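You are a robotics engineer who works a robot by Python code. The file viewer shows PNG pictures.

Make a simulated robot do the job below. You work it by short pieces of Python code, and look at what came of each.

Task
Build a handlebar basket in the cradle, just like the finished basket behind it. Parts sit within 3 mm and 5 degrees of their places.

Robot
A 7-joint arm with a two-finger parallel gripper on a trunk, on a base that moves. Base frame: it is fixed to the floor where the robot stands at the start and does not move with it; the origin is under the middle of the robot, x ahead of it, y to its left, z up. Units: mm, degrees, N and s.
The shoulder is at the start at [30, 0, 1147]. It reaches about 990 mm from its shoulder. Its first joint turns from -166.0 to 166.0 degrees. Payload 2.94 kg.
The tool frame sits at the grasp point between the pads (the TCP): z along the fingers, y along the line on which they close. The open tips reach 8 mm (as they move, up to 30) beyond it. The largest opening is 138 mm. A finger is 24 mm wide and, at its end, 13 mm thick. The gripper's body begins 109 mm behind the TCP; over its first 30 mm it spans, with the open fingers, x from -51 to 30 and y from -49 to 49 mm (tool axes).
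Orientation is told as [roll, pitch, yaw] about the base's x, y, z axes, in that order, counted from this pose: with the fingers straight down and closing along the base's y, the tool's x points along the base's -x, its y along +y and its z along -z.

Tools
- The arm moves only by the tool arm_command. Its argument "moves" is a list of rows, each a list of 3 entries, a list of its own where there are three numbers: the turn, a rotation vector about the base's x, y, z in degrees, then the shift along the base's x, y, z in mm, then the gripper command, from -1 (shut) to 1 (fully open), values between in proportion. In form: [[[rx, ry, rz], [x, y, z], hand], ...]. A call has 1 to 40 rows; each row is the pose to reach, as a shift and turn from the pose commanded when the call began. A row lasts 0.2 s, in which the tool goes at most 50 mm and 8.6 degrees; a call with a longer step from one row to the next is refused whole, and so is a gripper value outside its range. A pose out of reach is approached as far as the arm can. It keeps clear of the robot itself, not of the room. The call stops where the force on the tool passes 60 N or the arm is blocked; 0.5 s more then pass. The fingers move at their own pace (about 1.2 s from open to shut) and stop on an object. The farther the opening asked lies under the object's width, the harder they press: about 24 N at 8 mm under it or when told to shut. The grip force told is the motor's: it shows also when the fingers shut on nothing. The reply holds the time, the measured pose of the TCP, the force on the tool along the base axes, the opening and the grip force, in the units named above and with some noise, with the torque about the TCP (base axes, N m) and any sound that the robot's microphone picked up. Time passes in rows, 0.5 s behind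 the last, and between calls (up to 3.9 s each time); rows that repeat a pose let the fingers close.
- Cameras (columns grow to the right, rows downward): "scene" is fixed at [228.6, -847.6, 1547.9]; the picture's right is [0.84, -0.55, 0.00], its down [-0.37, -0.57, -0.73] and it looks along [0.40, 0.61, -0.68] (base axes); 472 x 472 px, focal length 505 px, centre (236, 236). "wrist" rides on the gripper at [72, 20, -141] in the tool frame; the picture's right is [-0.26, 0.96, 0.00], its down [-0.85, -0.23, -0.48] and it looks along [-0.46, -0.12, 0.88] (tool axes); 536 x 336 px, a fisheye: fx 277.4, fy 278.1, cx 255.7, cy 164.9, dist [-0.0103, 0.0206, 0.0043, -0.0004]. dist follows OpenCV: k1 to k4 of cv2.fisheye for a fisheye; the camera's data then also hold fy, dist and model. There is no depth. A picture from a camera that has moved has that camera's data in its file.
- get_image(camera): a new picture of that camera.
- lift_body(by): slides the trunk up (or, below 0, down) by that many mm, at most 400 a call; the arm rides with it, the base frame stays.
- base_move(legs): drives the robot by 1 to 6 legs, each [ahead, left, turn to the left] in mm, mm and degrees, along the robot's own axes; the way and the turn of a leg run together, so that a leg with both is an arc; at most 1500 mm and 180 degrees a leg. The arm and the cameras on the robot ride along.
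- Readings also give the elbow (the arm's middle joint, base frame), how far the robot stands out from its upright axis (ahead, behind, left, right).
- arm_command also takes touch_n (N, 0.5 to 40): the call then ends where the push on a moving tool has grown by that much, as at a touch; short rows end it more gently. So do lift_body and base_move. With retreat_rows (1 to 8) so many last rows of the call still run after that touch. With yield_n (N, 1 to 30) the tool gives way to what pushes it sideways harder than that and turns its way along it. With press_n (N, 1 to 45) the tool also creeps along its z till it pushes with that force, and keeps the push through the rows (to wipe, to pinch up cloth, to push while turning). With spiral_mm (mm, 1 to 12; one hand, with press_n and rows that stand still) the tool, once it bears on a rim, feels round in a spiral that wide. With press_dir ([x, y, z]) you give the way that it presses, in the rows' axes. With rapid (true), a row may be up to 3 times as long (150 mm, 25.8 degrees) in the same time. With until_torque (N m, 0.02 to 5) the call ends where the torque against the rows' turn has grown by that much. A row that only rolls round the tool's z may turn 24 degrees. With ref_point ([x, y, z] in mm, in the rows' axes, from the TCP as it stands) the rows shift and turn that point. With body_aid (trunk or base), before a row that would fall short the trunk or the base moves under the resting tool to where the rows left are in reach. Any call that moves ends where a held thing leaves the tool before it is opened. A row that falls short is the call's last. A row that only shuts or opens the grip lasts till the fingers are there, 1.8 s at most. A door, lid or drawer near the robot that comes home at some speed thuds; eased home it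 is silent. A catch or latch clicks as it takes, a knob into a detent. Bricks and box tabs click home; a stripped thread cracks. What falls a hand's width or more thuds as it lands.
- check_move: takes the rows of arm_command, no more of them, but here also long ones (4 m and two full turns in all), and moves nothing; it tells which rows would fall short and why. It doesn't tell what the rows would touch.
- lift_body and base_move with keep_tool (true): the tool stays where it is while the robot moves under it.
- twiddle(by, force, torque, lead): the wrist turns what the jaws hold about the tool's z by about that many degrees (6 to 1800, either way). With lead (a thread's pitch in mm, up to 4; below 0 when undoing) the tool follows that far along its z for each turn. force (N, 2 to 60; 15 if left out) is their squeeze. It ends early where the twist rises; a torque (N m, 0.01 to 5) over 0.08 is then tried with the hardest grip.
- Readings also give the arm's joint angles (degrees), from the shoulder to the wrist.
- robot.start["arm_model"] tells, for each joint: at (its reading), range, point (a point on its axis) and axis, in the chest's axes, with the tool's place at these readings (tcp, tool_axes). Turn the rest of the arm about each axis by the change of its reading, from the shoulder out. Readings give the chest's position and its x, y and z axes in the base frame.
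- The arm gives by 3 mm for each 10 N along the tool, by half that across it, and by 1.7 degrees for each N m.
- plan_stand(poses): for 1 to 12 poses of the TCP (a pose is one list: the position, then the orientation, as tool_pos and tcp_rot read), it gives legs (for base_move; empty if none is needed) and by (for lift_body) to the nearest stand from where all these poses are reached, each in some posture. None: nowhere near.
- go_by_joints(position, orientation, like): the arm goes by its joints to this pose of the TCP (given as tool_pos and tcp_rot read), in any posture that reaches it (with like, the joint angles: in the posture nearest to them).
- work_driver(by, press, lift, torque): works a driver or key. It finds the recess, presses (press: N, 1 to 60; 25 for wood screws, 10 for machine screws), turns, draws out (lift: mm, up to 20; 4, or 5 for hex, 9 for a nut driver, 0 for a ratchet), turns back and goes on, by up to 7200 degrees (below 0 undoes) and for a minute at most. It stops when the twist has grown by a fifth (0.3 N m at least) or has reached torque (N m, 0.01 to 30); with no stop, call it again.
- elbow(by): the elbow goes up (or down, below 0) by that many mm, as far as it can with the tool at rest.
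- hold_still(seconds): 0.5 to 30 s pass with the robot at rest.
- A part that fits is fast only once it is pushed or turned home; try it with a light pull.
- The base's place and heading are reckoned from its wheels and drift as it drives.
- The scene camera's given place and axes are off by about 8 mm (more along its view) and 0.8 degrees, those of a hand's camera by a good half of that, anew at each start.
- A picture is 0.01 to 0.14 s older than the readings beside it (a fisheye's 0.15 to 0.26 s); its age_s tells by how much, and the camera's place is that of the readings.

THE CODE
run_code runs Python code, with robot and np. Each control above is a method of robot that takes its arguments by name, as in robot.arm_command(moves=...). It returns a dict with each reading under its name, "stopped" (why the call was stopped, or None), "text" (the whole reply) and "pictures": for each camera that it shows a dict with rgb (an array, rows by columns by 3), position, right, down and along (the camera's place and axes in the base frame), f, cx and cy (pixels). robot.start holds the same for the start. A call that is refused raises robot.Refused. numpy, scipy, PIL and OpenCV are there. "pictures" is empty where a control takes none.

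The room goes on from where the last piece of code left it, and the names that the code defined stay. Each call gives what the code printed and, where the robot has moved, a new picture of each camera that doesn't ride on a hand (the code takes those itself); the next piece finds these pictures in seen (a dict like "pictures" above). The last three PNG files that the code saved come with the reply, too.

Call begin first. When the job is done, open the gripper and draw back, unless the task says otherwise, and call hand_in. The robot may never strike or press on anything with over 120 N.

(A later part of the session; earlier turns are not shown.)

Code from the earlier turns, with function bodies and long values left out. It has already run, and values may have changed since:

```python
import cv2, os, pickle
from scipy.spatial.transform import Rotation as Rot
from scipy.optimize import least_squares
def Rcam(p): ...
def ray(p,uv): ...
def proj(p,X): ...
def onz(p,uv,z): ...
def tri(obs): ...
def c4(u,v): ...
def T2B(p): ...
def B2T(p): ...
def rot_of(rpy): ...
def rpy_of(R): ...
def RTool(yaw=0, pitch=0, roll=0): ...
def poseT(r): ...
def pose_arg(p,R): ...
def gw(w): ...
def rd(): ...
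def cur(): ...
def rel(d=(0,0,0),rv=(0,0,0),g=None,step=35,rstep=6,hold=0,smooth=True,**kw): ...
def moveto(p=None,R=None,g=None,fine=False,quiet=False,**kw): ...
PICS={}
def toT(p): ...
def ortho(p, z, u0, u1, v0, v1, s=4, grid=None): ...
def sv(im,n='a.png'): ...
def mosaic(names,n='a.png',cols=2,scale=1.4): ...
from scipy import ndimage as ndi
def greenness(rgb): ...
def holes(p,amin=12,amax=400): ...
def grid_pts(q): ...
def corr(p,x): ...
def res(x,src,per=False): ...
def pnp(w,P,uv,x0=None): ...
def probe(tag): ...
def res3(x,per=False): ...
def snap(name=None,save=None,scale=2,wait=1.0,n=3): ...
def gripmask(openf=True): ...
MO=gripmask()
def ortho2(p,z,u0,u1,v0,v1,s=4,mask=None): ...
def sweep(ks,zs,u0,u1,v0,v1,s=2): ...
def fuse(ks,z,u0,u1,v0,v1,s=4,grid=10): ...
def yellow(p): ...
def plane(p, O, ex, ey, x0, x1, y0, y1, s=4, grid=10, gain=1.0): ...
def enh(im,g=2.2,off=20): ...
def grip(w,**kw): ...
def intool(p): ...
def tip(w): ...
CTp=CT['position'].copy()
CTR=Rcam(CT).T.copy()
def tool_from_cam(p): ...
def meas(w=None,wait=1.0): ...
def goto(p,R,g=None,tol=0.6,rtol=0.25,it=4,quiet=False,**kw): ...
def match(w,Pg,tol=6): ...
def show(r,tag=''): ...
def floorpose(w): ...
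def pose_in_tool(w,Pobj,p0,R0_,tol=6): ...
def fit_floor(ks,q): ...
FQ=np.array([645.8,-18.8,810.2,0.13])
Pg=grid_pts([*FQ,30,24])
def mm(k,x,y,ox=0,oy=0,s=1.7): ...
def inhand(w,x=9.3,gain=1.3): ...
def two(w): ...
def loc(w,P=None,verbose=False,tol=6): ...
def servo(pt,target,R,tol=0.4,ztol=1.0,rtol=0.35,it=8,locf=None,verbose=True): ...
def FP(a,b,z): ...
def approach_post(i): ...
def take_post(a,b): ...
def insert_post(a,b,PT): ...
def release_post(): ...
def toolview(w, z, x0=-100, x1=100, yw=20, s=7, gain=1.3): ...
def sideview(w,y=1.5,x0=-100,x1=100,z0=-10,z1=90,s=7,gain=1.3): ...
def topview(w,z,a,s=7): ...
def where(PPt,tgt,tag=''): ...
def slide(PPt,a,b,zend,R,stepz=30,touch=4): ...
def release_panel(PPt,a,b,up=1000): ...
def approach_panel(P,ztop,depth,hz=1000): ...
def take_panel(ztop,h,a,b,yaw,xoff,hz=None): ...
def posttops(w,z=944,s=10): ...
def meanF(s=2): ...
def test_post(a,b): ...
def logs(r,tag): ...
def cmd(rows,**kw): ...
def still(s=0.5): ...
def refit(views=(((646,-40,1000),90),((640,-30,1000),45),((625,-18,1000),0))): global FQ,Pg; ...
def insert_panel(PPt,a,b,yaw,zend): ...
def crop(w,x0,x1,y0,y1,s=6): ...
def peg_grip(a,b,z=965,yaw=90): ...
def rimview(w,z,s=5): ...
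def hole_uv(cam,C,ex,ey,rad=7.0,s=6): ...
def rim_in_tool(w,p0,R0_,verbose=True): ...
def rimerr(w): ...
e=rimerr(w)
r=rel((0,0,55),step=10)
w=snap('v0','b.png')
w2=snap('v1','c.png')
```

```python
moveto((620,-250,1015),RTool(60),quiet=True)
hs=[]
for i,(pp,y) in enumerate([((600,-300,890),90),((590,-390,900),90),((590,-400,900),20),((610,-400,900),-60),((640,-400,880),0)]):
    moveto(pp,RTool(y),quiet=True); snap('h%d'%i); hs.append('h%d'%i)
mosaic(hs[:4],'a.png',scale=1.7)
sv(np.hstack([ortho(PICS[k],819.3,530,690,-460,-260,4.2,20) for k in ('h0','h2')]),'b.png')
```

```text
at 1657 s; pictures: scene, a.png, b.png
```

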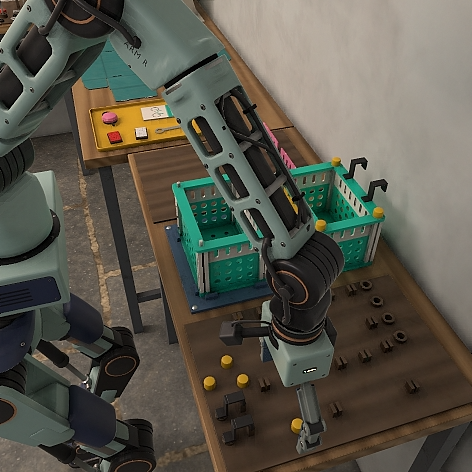

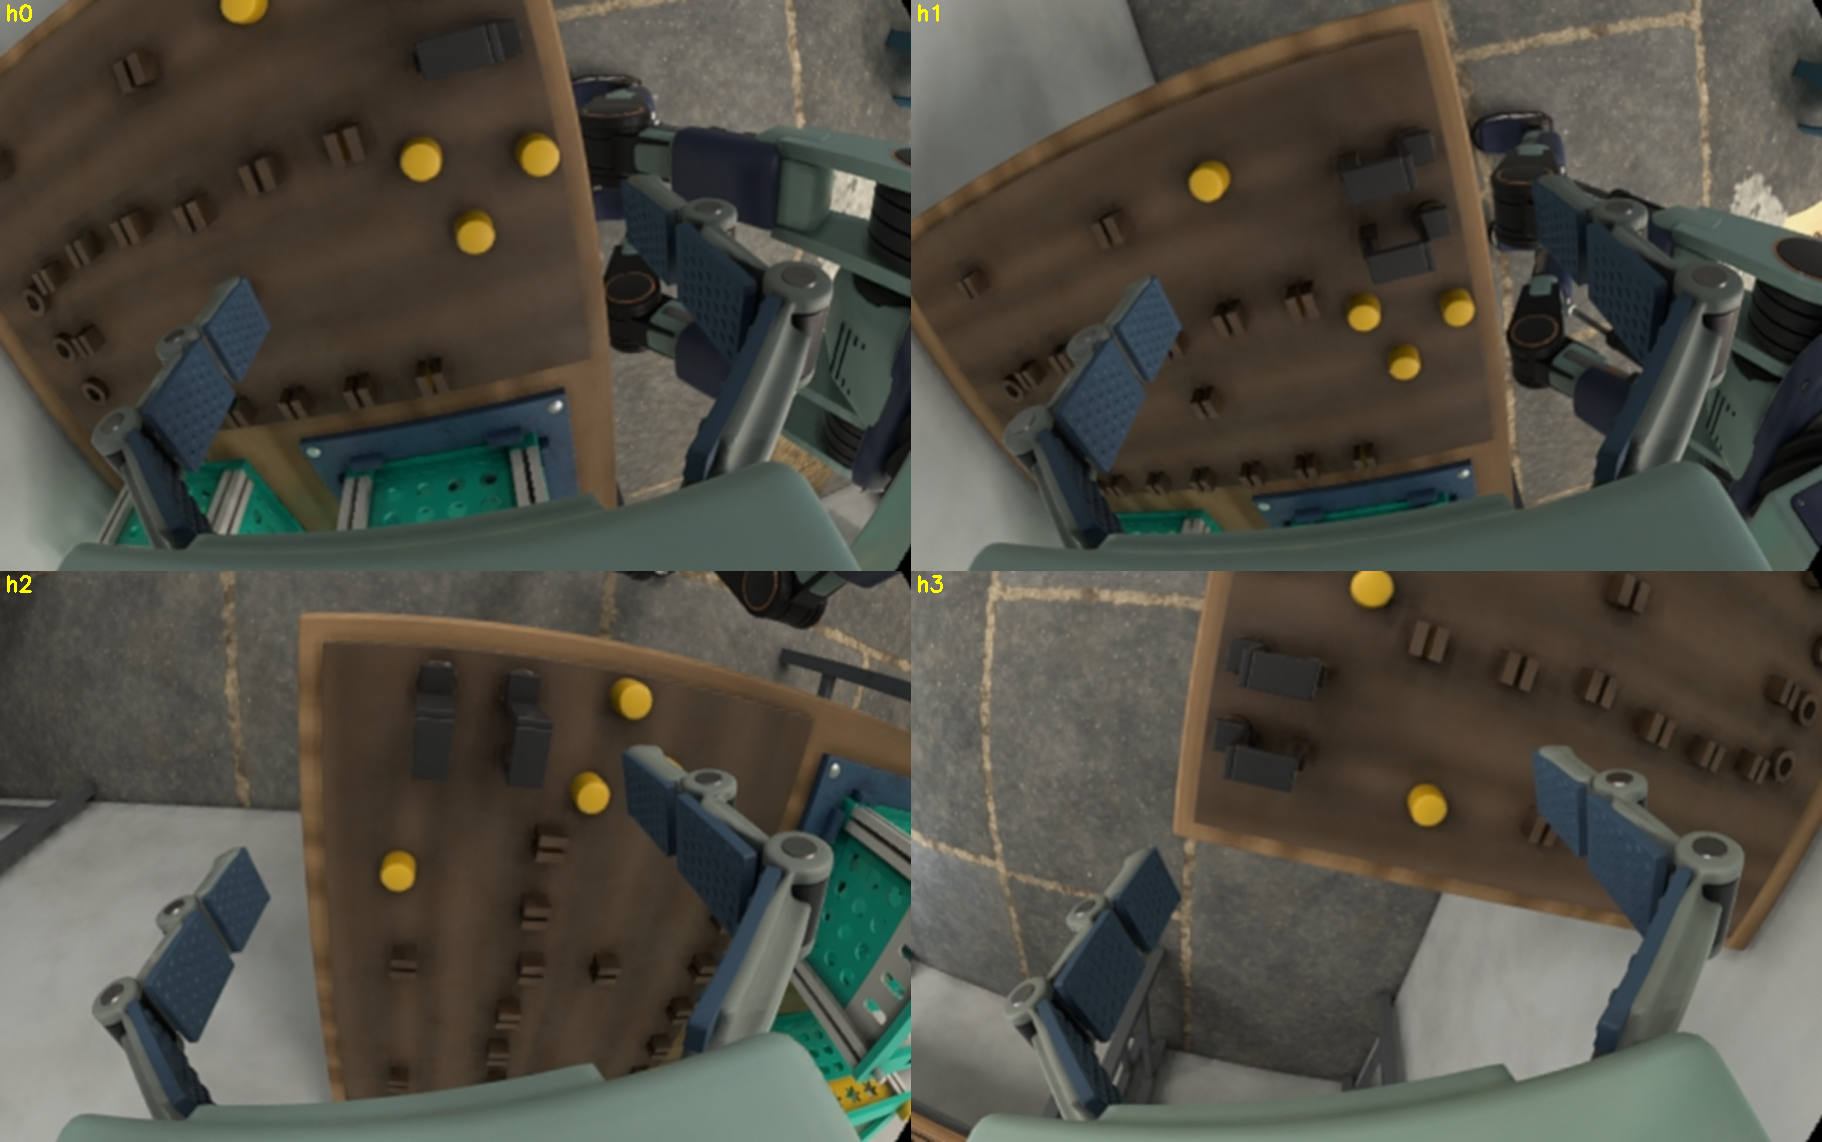

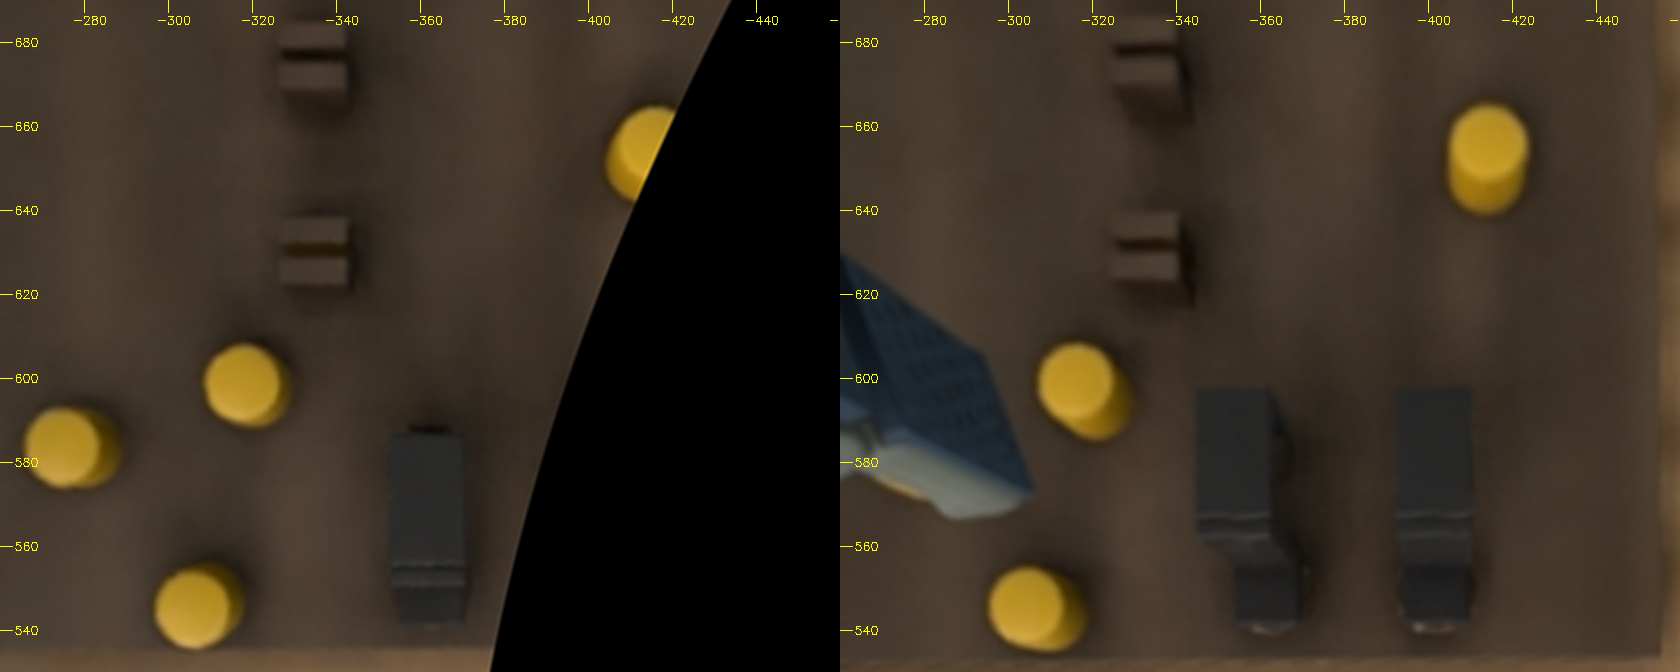

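```python
def yel_contour(w,uv0,rad=40):
    a=w['rgb'].astype(np.float32); s=4
    y=cv2.resize((a[...,0]+a[...,1])/2-a[...,2],None,fx=s,fy=s,interpolation=cv2.INTER_CUBIC)
    m=(y>58).astype(np.uint8); lab,n=ndi.label(m)
    yy,xx=np.nonzero(m); d=np.hypot((xx+0.5)/s-0.5-uv0[0],(yy+0.5)/s-0.5-uv0[1]); 
    if len(d)==0 or d.min()>12: return None
    l=lab[yy[d.argmin()],xx[d.argmin()]]
    c=max(cv2.findContours((lab==l).astype(np.uint8),cv2.RETR_EXTERNAL,cv2.CHAIN_APPROX_NONE)[0],key=len)[:,0,:]
    return (c[::3]+0.5)/s-0.5
TH=np.linspace(0,2*np.pi,72,endpoint=False)
def cyl_hull(cam,C,ax,h,r):
    ax=np.array(ax,float); e1=np.cross(ax,[0,1,0.]); e1/=np.linalg.norm(e1); e2=np.cross(ax,e1)
    ring=np.cos(TH)[:,None]*e1+np.sin(TH)[:,None]*e2
    P=np.vstack([C+ring*r,C+ax*(h-1.2)+ring*r,C+ax*h+ring*(r-1.2)])
    return cv2.convexHull(proj(cam,P).astype(np.float32))
def cap_res(cam,pts,C,ax,h,r):
    Hh=cyl_hull(cam,C,ax,h,r); return np.array([cv2.pointPolygonTest(Hh,(float(p[0]),float(p[1])),True) for p in pts])
def fit_cap_world(ks,C0):
    obs=[]
    for k in ks:
        uv=proj(PICS[k],[*C0,813])
        if 25<uv[1]<280 and 20<uv[0]<510 and MO[int(uv[1])-14:int(uv[1])+14,int(uv[0])-14:int(uv[0])+14].min()>0:
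            c=yel_contour(PICS[k],uv)
            if c is not None: obs.append((PICS[k],c))
    f=lambda x:np.concatenate([cap_res(p,c,np.array([x[0],x[1],805.3]),(0,0,1),x[2],x[3]) for p,c in obs])
    s=least_squares(f,[*C0,14.5,9],diff_step=1e-4,loss='soft_l1',f_scale=0.5,x_scale=1); return s.x,len(obs),np.sqrt(np.mean(s.fun**2))
CAPS=[]
for C0 in [(584,-274.5),(599,-317),(545.5,-305),(656,-414.5)]:
    o=fit_cap_world(hs+['t0','t6','t7','u3'],C0); print(o); CAPS.append(o[0][:2])
def fit_cap_tool(w,zb,c0=(0,0),h=14.5,r=9.1,sel=None):
    ct=intool(w); c=yel_contour(w,proj(ct,[c0[0],c0[1],zb-7]))
    if sel is not None: c=c[sel(c)]
    f=lambda x:cap_res(ct,c,np.array([x[0]-100,x[1]-100,zb]),(0,0,-1),h,r)
    s=least_squares(f,[c0[0]+100,c0[1]+100],diff_step=5e-4,loss='cauchy',f_scale=0.4); return s.x-100,np.median(np.abs(s.fun))
def approach_cap(i,yaw):
    P=CAPS[i]; p0,R_=cur()
    if p0[1]>-200: 
        moveto((p0[0],p0[1],max(1020,p0[2])),R_,g=gw(32),quiet=True); moveto((620,-230,1020),RTool(yaw),quiet=True)
    r=moveto((*P,910),RTool(yaw),g=gw(32),quiet=True)
    r=goto((*P,862),RTool(yaw),step=15,it=2)
    p0,_=cur(); r=rel((0,0,837.5-p0[2]),step=4,touch_n=4); show(r)
    if r['stopped']: return
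    for it in range(6):
        w=snap('cp0'); pm,Rm=meas(w); c,e=fit_cap_tool(w,pm[2]-805.3); er=Rot.from_matrix(RTool(yaw)@Rm.T).as_rotvec(degrees=True)
        print('cap in tool',c,e,'z',pm[2],'er',er)
        if np.abs(c).max()<0.6 and abs(pm[2]-837)<0.8 and np.abs(er[:2]).max()<0.35: break
        r=rel(0.6*(Rm@[c[0],c[1],0]+[0,0,837-pm[2]]),0.6*er)
    sv(cv2.resize(w['rgb'],None,fx=2,fy=2,interpolation=cv2.INTER_CUBIC),'b.png')
    return c,pm[2]-805.3
moveto((620,-330,910),RTool(60),quiet=True)
c,zb=approach_cap(0,90)
```

```text
(array([ 583.9 , -273.57,   14.03,    8.93]), 6, np.float64(1.106158003187458))
(array([ 599.26, -316.63,   15.09,    8.85]), 8, np.float64(1.1428464543496315))
(array([ 545.19, -304.88,   14.95,    8.84]), 7, np.float64(1.2128694681417964))
(array([ 656.64, -415.27,   14.72,    9.23]), 7, np.float64(0.6515071565535092))
goto [ 583.9  -273.57  862.  ] err [-2.07 -1.11  0.75] [ 0.4   0.16 -0.19] it 2
 t 1669.6 p [ 584.6 -272.1  839. ] rpy [-0.1  0.4 90.2] F [-0.5 -0.2 -0.5] M [-0.03  0.   -0.03] w 32.1 gf 0.1  | 
cap in tool [-1.2   0.94] 2.3900949096952773 z 838.9471677052346 er [ 0.43  0.12 -0.19]
cap in tool [-0.27  0.9 ] 1.9380514761713263 z 837.2210817908781 er [-0.2  -0.17 -0.25]
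cap in tool [-0.29 -0.27] 2.1973880099485124 z 837.9221154990446 er [-0.04  0.32  0.3 ]
cap in tool [ 0.12 -0.2 ] 2.143539275806119 z 836.5032972057245 er [0.19 0.04 0.06]
at 1675 s; pictures: scene, b.png
```

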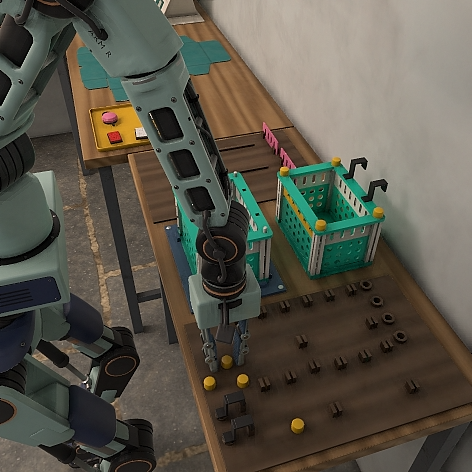

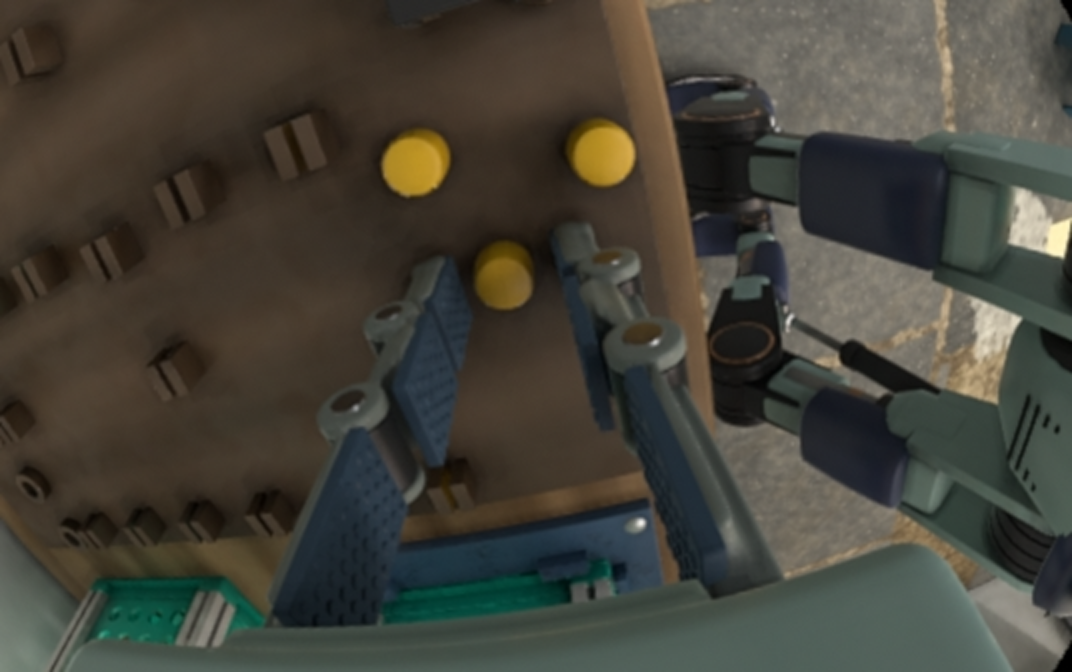

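```python
def yel_contour(w,uv0,frac=0.42):
    a=w['rgb'].astype(np.float32); s=4
    y0=(a[...,0]+a[...,1])/2-a[...,2]
    y=cv2.resize(y0,None,fx=s,fy=s,interpolation=cv2.INTER_CUBIC)
    loc_=cv2.resize(ndi.maximum_filter(cv2.GaussianBlur(y0,(0,0),0.8),7),None,fx=s,fy=s,interpolation=cv2.INTER_CUBIC)
    m=((y>np.maximum(10+frac*(loc_-10),24))).astype(np.uint8); m=cv2.morphologyEx(m,cv2.MORPH_OPEN,np.ones((7,7),np.uint8)); lab,n=ndi.label(m)
    yy,xx=np.nonzero(m); d=np.hypot((xx+0.5)/s-0.5-uv0[0],(yy+0.5)/s-0.5-uv0[1]); 
    if len(d)==0 or d.min()>12: return None
    l=lab[yy[d.argmin()],xx[d.argmin()]]
    c=max(cv2.findContours((lab==l).astype(np.uint8),cv2.RETR_EXTERNAL,cv2.CHAIN_APPROX_NONE)[0],key=len)[:,0,:]
    return (c[::3]+0.5)/s-0.5
def cap_overlay(w,c,zb,s=10,h=14.5,r=9.0):
    ct=intool(w); x0,y0=220,105
    im=cv2.resize(np.clip(w['rgb'][y0:y0+66,x0:x0+66]*1.5,0,255).astype(np.uint8),None,fx=s,fy=s,interpolation=cv2.INTER_CUBIC)
    Hh=cyl_hull(ct,np.array([c[0],c[1],zb]),(0,0,-1),h,r)[:,0,:]
    cv2.polylines(im,[np.round((Hh-[x0,y0]+0.5)*s).astype(np.int32)],True,(255,0,0),1)
    cc=yel_contour(w,proj(ct,[c[0],c[1],zb-7]))
    for p in cc: cv2.circle(im,tuple(np.round((p-[x0,y0]+0.5)*s).astype(int)),1,(0,255,255),-1)
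    return im
w=PICS['cp0']; c,e=fit_cap_tool(w,zb,r=9.0); print(c,e,zb)
sv(cap_overlay(w,c,zb),'a.png')
```

```text
[ 1.91 -0.96] 0.1153605932265668 31.20329720572454
at 1675 s; pictures: a.png
```

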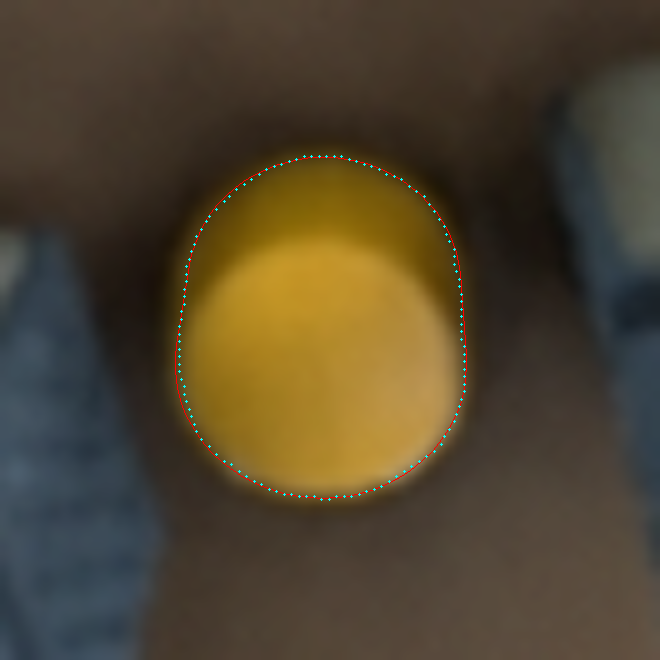

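```python
def centre_cap(yaw):
    for it in range(7):
        w=snap('cp0'); pm,Rm=meas(w); c,e=fit_cap_tool(w,pm[2]-805.3,r=9.0); er=Rot.from_matrix(RTool(yaw)@Rm.T).as_rotvec(degrees=True)
        print('cap in tool',c,round(e,2),'z',pm[2].round(1),'er',er)
        if abs(c[0])<0.9 and abs(c[1])<0.6 and abs(pm[2]-837)<0.8 and np.abs(er[:2]).max()<0.35: break
        r=rel(0.6*(Rm@[c[0],c[1],0]+[0,0,837-pm[2]]),0.6*er)
    return c,pm[2]-805.3
def grip_cap(zb):
    im0=cap_overlay(PICS['cp0'],fit_cap_tool(PICS['cp0'],zb,r=9.0)[0],zb,8)
    r=grip(4); r=still(1); show(r); w1=snap('cp1'); zb=(zb+meas(w1)[0][2]-805.3)/2
    r=rel((0,0,25),step=4,touch_n=8); show(r)
    w=snap('cp2'); c,e=fit_cap_tool(w,zb,r=9.0); print('held',c,e,zb)
    sv(np.hstack([im0,cap_overlay(w1,c,zb,8),cap_overlay(w,c,zb,8)]),'a.png')
    return np.array([c[0],c[1],zb])
c,zb=centre_cap(90); PC=grip_cap(zb)
```

```text
cap in tool [ 1.89 -0.96] 0.14 z 836.5 er [0.19 0.04 0.06]
cap in tool [ 0.37 -0.29] 0.19 z 836.9 er [0.1  0.01 0.  ]
 t 1679.7 p [ 584.2 -272.6  837.2] rpy [-0.1  0.2 90. ] F [-0.2 -0.5  0.4] M [ 0.02 -0.05  0.02] w 18.7 gf 24.2  | meanF [-0.1  0.  -0.1]
 t 1682.9 p [ 585.3 -273.   861.2] rpy [-0.1  0.2 90. ] F [-0.3 -1.1 -0.7] M [ 0.02 -0.01  0.  ] w 18.7 gf 23.8  | 
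held [0.43 0.24] 0.4665063172843689 31.605599209918182
at 1684 s; pictures: scene, a.png
```

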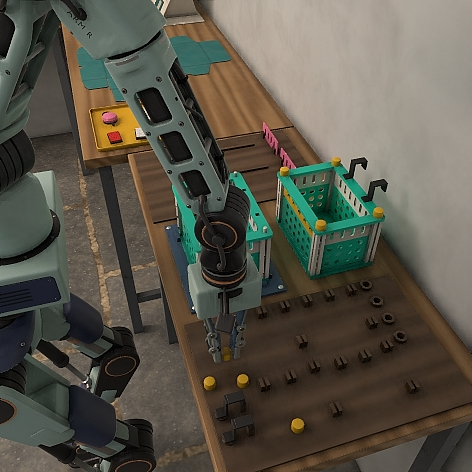

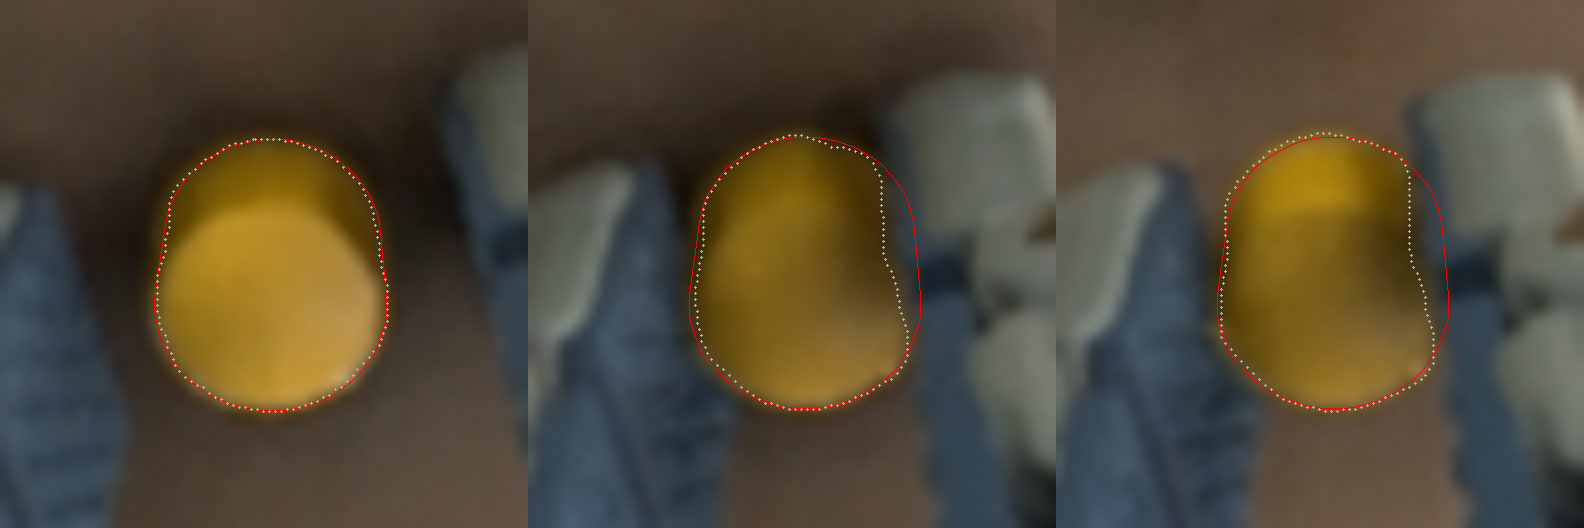

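```python
def loc(w,P=None,verbose=False,tol=6):
    P=Pg if P is None else P
    pm,Rm=meas(w)
    def cam(x):
        R=Rot.from_rotvec(x[3:],degrees=True).as_matrix()@Rm; q=dict(w); q['position']=pm+x[:3]+R@CTp
        q['right'],q['down'],q['along']=(R@CTR).T; return q
    c0=cam(np.zeros(6)); h=holes2(w); uv=proj(c0,P); o=[]
    for a in h:
        d=np.linalg.norm(uv-a[:2],axis=1); i=d.argmin()
        if d[i]<4.5:
            ring=proj(c0,P[i]+4.8*np.c_[np.cos(TH),np.sin(TH),0*TH]); ar=cv2.contourArea(ring.astype(np.float32))
            o.append((i,a[0],a[1],a[2]/ar))
    o=np.array(o)
    if len(o): o=o[(o[:,3]>0.72)&(o[:,3]<1.35)]
    if len(o)>=3: o=o[np.abs(o[:,3]/np.median(o[:,3])-1)<0.15]
    if len(o)<2:
        print('few holes',len(o)); w['loc']=c0; w['nh']=0; return pm,Rm
    for rep in range(3):
        f=lambda x:np.r_[((proj(cam(x),P[o[:,0].astype(int)])-o[:,1:3])/0.1).ravel(),x[:2]/1.5,x[2]/0.6,x[3:5]/0.08,x[5]/0.2]
        s=least_squares(f,np.zeros(6),loss='soft_l1'); x=s.x
        e=np.linalg.norm(s.fun[:-6].reshape(-1,2),axis=1)*0.1
        if e.max()<0.35 or len(o)<=3: break
        o=o[e<max(0.35,e.max()*0.7)] if (e<max(0.35,e.max()*0.7)).sum()>=3 else o
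    if verbose: print('loc n',len(o),'dx',x,'rms',np.sqrt(np.mean(s.fun[:-6]**2))*0.1,'area',np.median(o[:,3]).round(2))
    w['loc']=cam(x); w['nh']=len(o)
    return pm+x[:3],Rot.from_rotvec(x[3:],degrees=True).as_matrix()@Rm
def holes2(p):
    L=p['rgb'][...,1].astype(np.float32); g=greenness(p['rgb']).astype(np.float32)
    bg=cv2.morphologyEx(g,cv2.MORPH_CLOSE,cv2.getStructuringElement(cv2.MORPH_ELLIPSE,(19,19)))
    m=(g<0.5*bg)&(bg>35); lab,n=ndi.label(m); out=[]
    for i,sl in enumerate(ndi.find_objects(lab)):
        y0,y1,x0,x1=sl[0].start-4,sl[0].stop+4,sl[1].start-4,sl[1].stop+4
        if y0<-2 or x0<0 or y1>336 or x1>536: continue
        y0=max(y0,0); mm=lab[y0:y1,x0:x1]==i+1
        if not 10<=mm.sum()<=400: continue
        d=ndi.binary_dilation(mm,iterations=2); ring=ndi.binary_dilation(d,iterations=1)&~d; Ls=L[y0:y1,x0:x1]
        hi=np.median(Ls[ring]); lo=np.percentile(Ls[mm],15)
        if hi-lo<20 or Ls[ring].std()>0.2*(hi-lo): continue
        wv=np.clip(((hi-Ls)/(hi-lo)-0.3)/0.4,0,1)*d; yy,xx=np.nonzero(wv); ww=wv[yy,xx]
        out.append((x0+np.sum(xx*ww)/ww.sum(),y0+np.sum(yy*ww)/ww.sum(),ww.sum()))
    return np.array(out)
for k in ('v0','v1','rg6','rg7','pg'): print(k,loc(PICS[k],verbose=True)[0])
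def carry_cap(a,b,yaw,PC):
    p0,R_=cur()
    moveto((p0[0],p0[1],1020),R_,step=25,quiet=True)
    moveto((620,-200,1020),RTool(yaw+FQ[3]),step=30,quiet=True)
    moveto(FP(a,b,1020),RTool(yaw+FQ[3]),step=30,quiet=True)
    w=servo(PC,FP(a,b,985),RTool(yaw+FQ[3]),it=2,tol=0.8)
    w=snap('cp3','b.png'); loc(w,verbose=True); sv(posttops(w,946),'a.png')
carry_cap(60,90,90,PC)
```

```text
loc n 12 dx [ 0.32 -0.83 -0.08 -0.02  0.    0.11] rms 0.07008666216237196 area 0.79
v0 [ 625.97  -18.95 1015.06]
loc n 17 dx [ 0.54 -0.78 -0.27 -0.03  0.02  0.08] rms 0.07144816892653554 area 0.81
v1 [ 647.79  -41.17 1014.21]
loc n 10 dx [-0.55  0.08 -0.59 -0.02  0.02  0.14] rms 0.05095625225357654 area 0.84
rg6 [582.61 -19.47 955.61]
loc n 10 dx [-0.55  0.05 -0.69 -0.02  0.02  0.14] rms 0.05160079152547701 area 0.85
rg7 [582.62 -19.47 955.5 ]
loc n 13 dx [ 0.71 -0.72 -0.37 -0.02  0.03 -0.  ] rms 0.06802007279980155 area 0.84
pg [585.19  71.06 983.9 ]
 servo 0 e [ 2.64  0.1  -4.84] er [-0.22  0.11 -0.05]
 servo 1 e [0.05 0.37 0.08] er [ 0.22 -0.04 -0.09]
loc n 9 dx [ 0.37 -0.56 -0.23  0.   -0.01 -0.01] rms 0.06174524737583914 area 0.83
at 1694 s; pictures: scene, b.png, a.png
```

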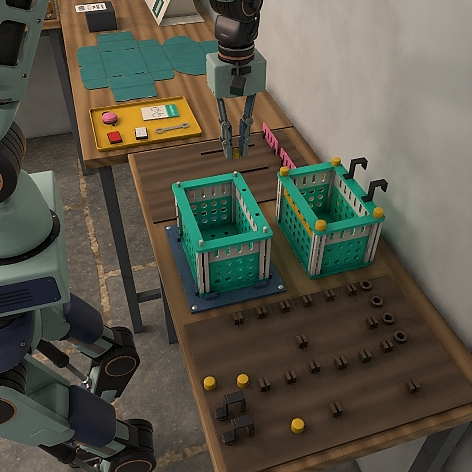

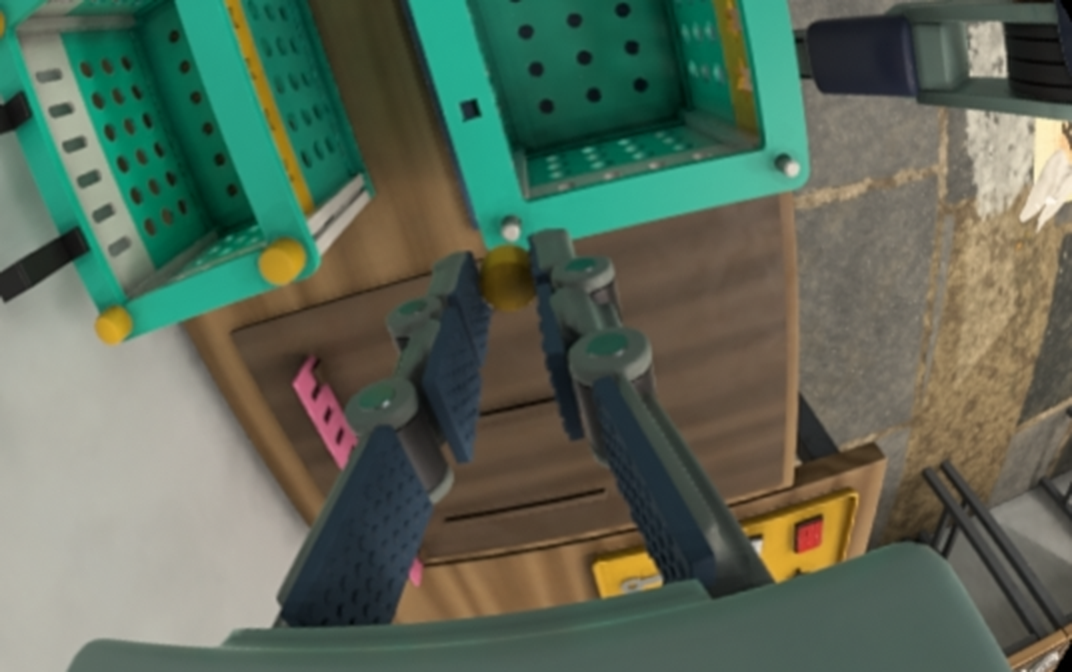

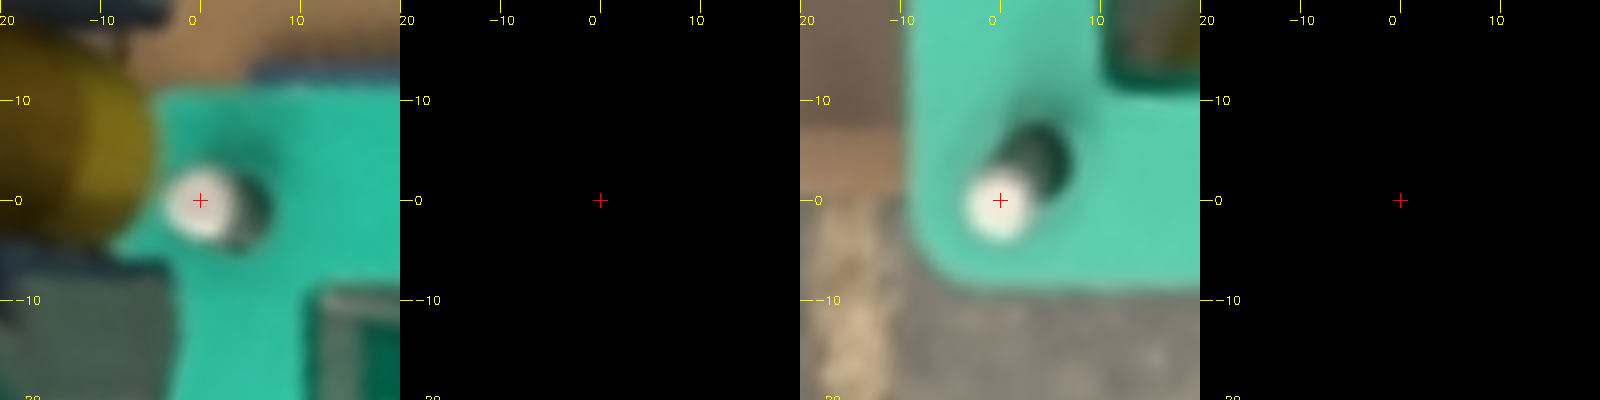

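```python
def put_cap(a,b,yaw,PC,da=0,db=0):
    Rr=RTool(yaw+FQ[3])
    w=servo(PC,FP(a+da,b+db,955),Rr,it=2,tol=1.0,verbose=False)
    w=servo(PC,FP(a+da,b+db,948.5),Rr,it=10,tol=0.3,rtol=0.35)
    r=rel((0,0,-17),step=0.7,smooth=False,touch_n=4); show(r)
    w=snap('cp4','b.png'); p,R=loc(w,verbose=True); q=p+R@PC-FP(a,b,0); print('cap at',q,meanF(1))
    return q,r
q,r=put_cap(60,90,90,PC,-0.2,0)
```

```text
servo 0 e [-0.99  0.55 -6.85] er [ 0.23 -0.03 -0.14]
 servo 9 e [0.25 0.   0.16] er [ 0.19 -0.13 -0.12]
   !!! 1718.4 move heard: pop, snap
 t 1718.4 p [705.5  72.9 968. ] rpy [ 0.2  0.2 90.5] F [-2.1  0.5  0.7] M [ 0.    0.03 -0.01] w 18.7 gf 23.9 | STOP: stopped in row 21: the force on the tool changed by as much as was asked; the commanded pose now lies on the r | heard: pop, snap
loc n 8 dx [ 0.54 -0.49  0.07 -0.    0.    0.06] rms 0.060423078329084695 area 0.88
cap at [ -0.15   0.   936.41] [-2.13 -0.63  0.54]
at 1720 s; pictures: scene, b.png
```

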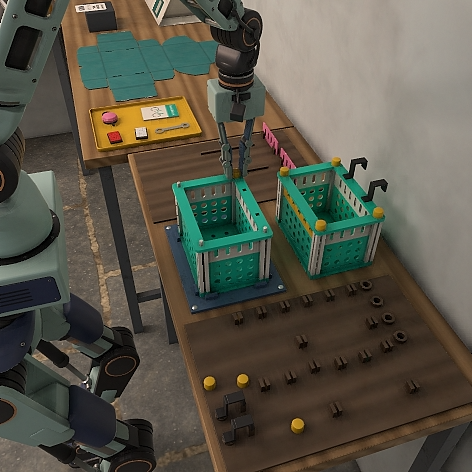

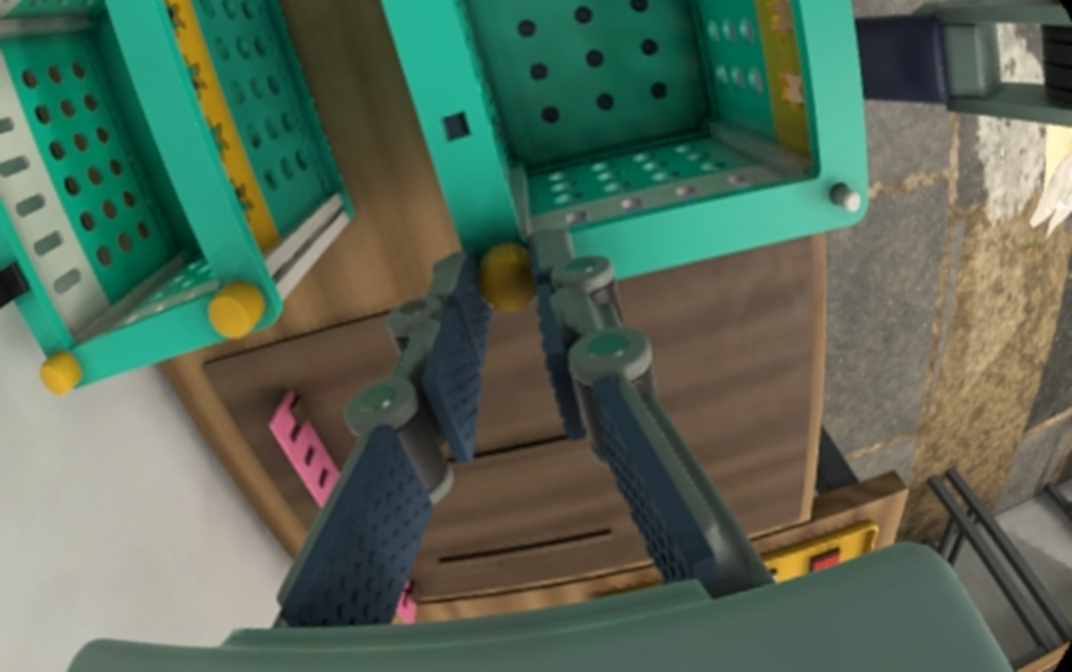

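```python
r=grip(32); show(r)
r=rel((0,0,28),step=8); r=grip(0); still(2)
def press_top(a,b,yaw,ztop,F=10):
    Rr=RTool(yaw+FQ[3])
    w=servo(np.array([0,0,27.1]),FP(a,b,ztop+4),Rr,it=4,tol=0.7,verbose=False)
    r=rel((0,0,-12),step=0.8,smooth=False,touch_n=F); show(r)
    w=snap(); p,R=loc(w); print('tip z',p[2]-27.1,meanF(1))
    r=rel((0,0,15),step=5)
press_top(60,90,90,951)
```

```text
t 1721.5 p [706.8  72.6 967.5] rpy [ 0.2  0.2 90.5] F [ 0.4  1.3 -0.8] M [-0.   -0.02 -0.01] w 32.2 gf 0.0  | meanF [-0.2  0.  -0. ]
 t 1731.9 p [705.2  73.2 978. ] rpy [ 0.1  0.2 90.5] F [-0.4 -0.2  2. ] M [ 0.02 -0.04  0.  ] w 0.0 gf 17.8 | STOP: stopped in row 12: the force on the tool changed by as much as was asked; the commanded pose now lies on the r | 
tip z 950.8086320710916 [ 0.33 -0.07  0.99]
at 1735 s; pictures: scene
```

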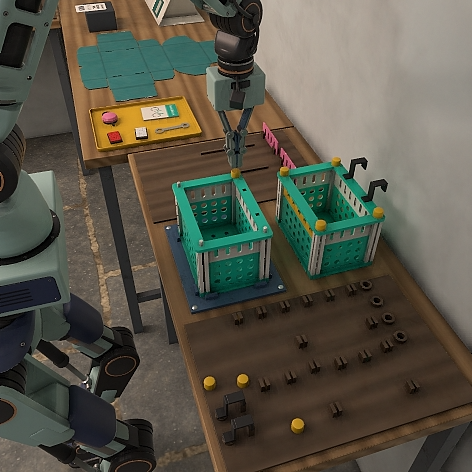

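```python
r=grip(32)
w=servo(np.zeros(3),FP(60,90,985),RTool(90+FQ[3]),it=3,tol=0.6,verbose=False)
r=rel((0,0,-16),step=3,touch_n=4); show(r)
w=servo(np.zeros(3),FP(60,90,969),RTool(90+FQ[3]),it=8,tol=0.35)
r=grip(4); show(r); print(meanF(2))
r=rel((0,0,-5),step=0.8,smooth=False,touch_n=8); show(r); print(meanF(2))
r=grip(32); r=rel((0,0,40),step=10)
```

```text
t 1742.3 p [705.2  72.8 969.7] rpy [ 0.   0.2 90.4] F [ 0.3 -0.  -0.5] M [ 0.   -0.01  0.01] w 31.9 gf 0.0  | 
 servo 0 e [-0.75  0.1  -1.34] er [ 0.21 -0.04 -0.15]
 servo 2 e [ 0.21 -0.22 -0.06] er [ 0.22 -0.06 -0.16]
 t 1747.2 p [705.5  72.9 969.1] rpy [ 0.   0.2 90.4] F [ 0.7 -0.9 -0.4] M [0.   0.02 0.01] w 18.6 gf 23.6  | meanF [0.2 0.  0.3]
[0.27 0.07 0.03]
 t 1751.1 p [705.5  72.9 969. ] rpy [ 0.   0.2 90.4] F [ 0.4 -1.3  0.1] M [ 0.02 -0.    0.  ] w 18.6 gf 23.7 | STOP: stopped in row 7: the force on the tool changed by as much as was asked; the commanded pose now lies on the ro | 
[-0.01  0.07  0.17]
at 1756 s; pictures: scene
```

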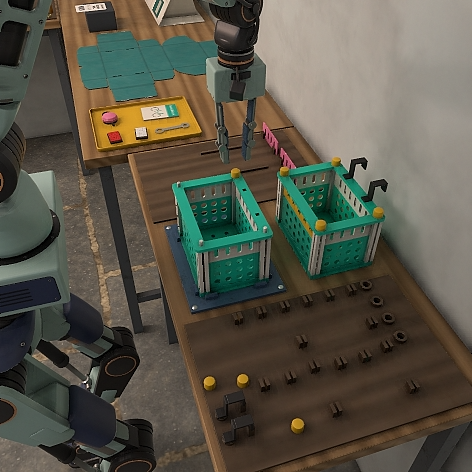

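```python
def peg_check(a,b,yaw):
    Rr=RTool(yaw+FQ[3])
    moveto(FP(a,b,1008),Rr,g=-1,quiet=True)
    print('--- press',a,b); press_top(a,b,yaw,946,F=8)
    r=grip(24)
    servo(np.zeros(3),FP(a,b,985),Rr,it=2,tol=0.7,verbose=False)
    r=rel((0,0,-17),step=3,touch_n=4)
    if r['stopped']: show(r); return
    servo(np.zeros(3),FP(a,b,968),Rr,it=8,tol=0.4,verbose=True)
    print('--- grip'); r=grip(0); show(r); print(a,b,meanF(1))
    r=grip(24); r=rel((0,0,40),step=10)
peg_check(-60,90,135)
moveto(FP(0,0,1010),RTool(45),quiet=True)
peg_check(60,-90,-45)
peg_check(-60,-90,-100)
```

```text
--- press -60 90
   !!! 1764.3 move heard: pop
 t 1764.3 p [585.1  71.8 972.2] rpy [  0.3   0.1 135.5] F [ 0.4 -0.3  1.4] M [-0.02  0.02  0.  ] w 0.0 gf 17.9 | STOP: stopped in row 10: the force on the tool changed by as much as was asked; the commanded pose now lies on the r | heard: pop
tip z 945.8827670912314 [0.16 0.13 0.93]
 servo 0 e [-0.39  0.12 -0.76] er [-0.29  0.18 -0.06]
--- grip
 t 1776.6 p [585.8  71.7 969.6] rpy [ -0.4   0.  135.5] F [-0.2 -0.3  0.3] M [ 0.02 -0.03  0.01] w 6.7 gf 23.6  | meanF [ 0.   0.1 -0.4]
-60 90 [ 0.04 -0.15  0.  ]
--- press 60 -90
 t 1797.0 p [ 707.4 -107.8  972.6] rpy [  0.1  -0.1 -44.4] F [ 1.1 -0.2  1. ] M [ 0.02  0.01 -0.01] w 0.0 gf 17.9 | STOP: stopped in row 11: the force on the tool changed by as much as was asked; the commanded pose now lies on the r | 
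tip z 946.39338472882 [0.16 0.03 1.11]
 servo 0 e [0.94 0.39 0.54] er [ 0.03  0.07 -0.09]
 servo 2 e [-0.32 -0.24 -0.22] er [ 0.05  0.04 -0.05]
--- grip
   !!! 1810.9 move heard: pop
 t 1810.9 p [ 706.8 -107.7  967.4] rpy [  0.1  -0.1 -44.4] F [ 1.  -0.3  0.6] M [-0.04  0.02  0.01] w 6.9 gf 23.2  | meanF [-0.2 -0.2  0.1] ; heard: pop
60 -90 [ 0.   -0.05  0.05]
--- press -60 -90
 t 1825.1 p [ 586.9 -107.6  973. ] rpy [  0.2  -0.1 -99.7] F [0.4 0.2 0.5] M [-0.    0.01  0.02] w 0.0 gf 17.7 | STOP: stopped in row 10: the force on the tool changed by as much as was asked; the commanded pose now lies on the r | 
tip z 946.0094441186911 [0.12 0.05 0.6 ]
 servo 0 e [-0.3   0.06 -0.82] er [0.13 0.18 0.12]
--- grip
 t 1837.1 p [ 587.5 -109.1  968.8] rpy [  0.2   0.  -99.5] F [ 0.1 -0.9  0.1] M [-0.04  0.02  0.05] w 7.1 gf 23.9  | meanF [ 0.1 -0.3  0.3]
-60 -90 [-0.16 -0.11 -0.26]
at 1841 s; pictures: scene
```

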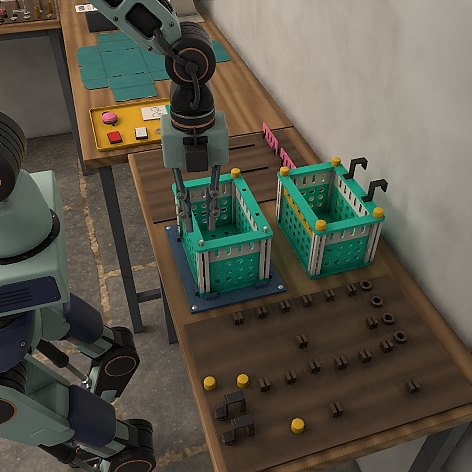

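```python
moveto(FP(0,0,1015),RTool(0),quiet=True)
moveto(FP(-30,40,1015),RTool(90),quiet=True)
peg_grip(-60,90,z=966.5)
```

```text
loc n 9 dx [ 0.07 -0.44  0.16 -0.01  0.01 -0.06] rms 0.09435059516600602 area 0.83
 servo 0 e [0.59 1.27 0.13] er [ 0.06  0.13 -0.03]
   !!! 1860.2 move heard: pop, snap
   !!! 1861.6 move heard: pop
 servo 2 e [ 0.24 -0.05 -0.07] er [ 0.07 -0.19  0.19]
 t 1863.6 p [585.2  71.7 964.8] rpy [ 0.2  0.1 90.4] F [-0.3 -0.2 -0.5] M [-0.03 -0.01  0.03] w 6.7 gf 24.1  | meanF [-0.3 -0.3  1.1]
-60 90 [ 0.22 -0.33  0.11]
at 1867 s; pictures: scene
```

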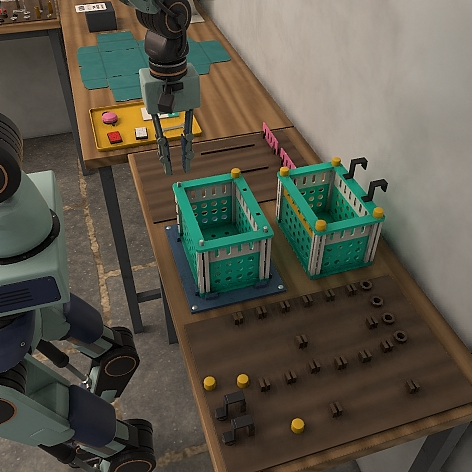

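```python
still(20)
def peg_regrip(a,b,yaw,z=967.3,hold=1):
    Rr=RTool(yaw+FQ[3])
    moveto(FP(a,b,1005),Rr,g=gw(14),quiet=True)
    servo(np.zeros(3),FP(a,b,982),Rr,it=3,tol=0.6,verbose=False)
    w=snap('pg'); loc(w); im=posttops(w,946)
    r=rel((0,0,z+2-982),step=3,touch_n=3)
    if r['stopped']: show(r); return
    servo(np.zeros(3),FP(a,b,z+0.5),Rr,it=8,tol=0.4,ztol=0.7,verbose=True)
    print('--- grip',a,b); r=grip(0); show(r); print(a,b,meanF(hold))
    r=grip(14); r=rel((0,0,1005-z),step=10)
    return im
ims=[peg_regrip(-60,90,90),peg_regrip(-60,-90,90),peg_regrip(60,-90,90)]
sv(np.vstack(ims),'a.png')
```

```text
servo 0 e [-0.64 -0.34 -0.43] er [ 0.03 -0.26  0.09]
 servo 3 e [ 0.17 -0.13 -0.06] er [0.07 0.25 0.06]
--- grip -60 90
   !!! 1901.4 move heard: snap
 t 1901.4 p [585.6  72.2 968.1] rpy [-0.2  0.1 90.3] F [ 0.5 -0.7 -0.4] M [ 0.01 -0.01  0.02] w 7.0 gf 23.6  | meanF [-0.1 -0.   0.2] ; heard: snap
-60 90 [ 0.1  -0.02  0.03]
few holes 0
few holes 0
few holes 0
few holes 0
few holes 0
few holes 0
 servo 0 e [-0.21 -0.42 -2.18] er [ 0.1  -0.12  0.02]
few holes 0
few holes 0
 servo 2 e [ 0.09  0.37 -0.45] er [ 0.08 -0.11  0.03]
--- grip -60 -90
 t 1920.9 p [ 586.9 -109.   968.5] rpy [ 0.2  0.  90.4] F [ 0.4  0.1 -0.1] M [-0.02  0.01 -0.02] w 6.7 gf 23.6  | meanF [ 0.2  0.1 -0.1]
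-60 -90 [ 0.03 -0.03  0.04]
 servo 0 e [-0.64 -0.19 -1.68] er [ 0.05 -0.19  0.02]
 servo 1 e [-0.37 -0.17 -0.4 ] er [ 0.02 -0.15  0.1 ]
--- grip 60 -90
   !!! 1938.0 move heard: snap
 t 1938.0 p [ 708.6 -107.   968.6] rpy [ 0.2  0.  90.4] F [0.3 0.4 0.5] M [ 0.01 -0.01  0.  ] w 6.7 gf 23.9  | meanF [ 0.1 -0.3  0.1] ; heard: snap
60 -90 [-0.44  0.21  0.18]
at 1941 s; pictures: scene, a.png
```

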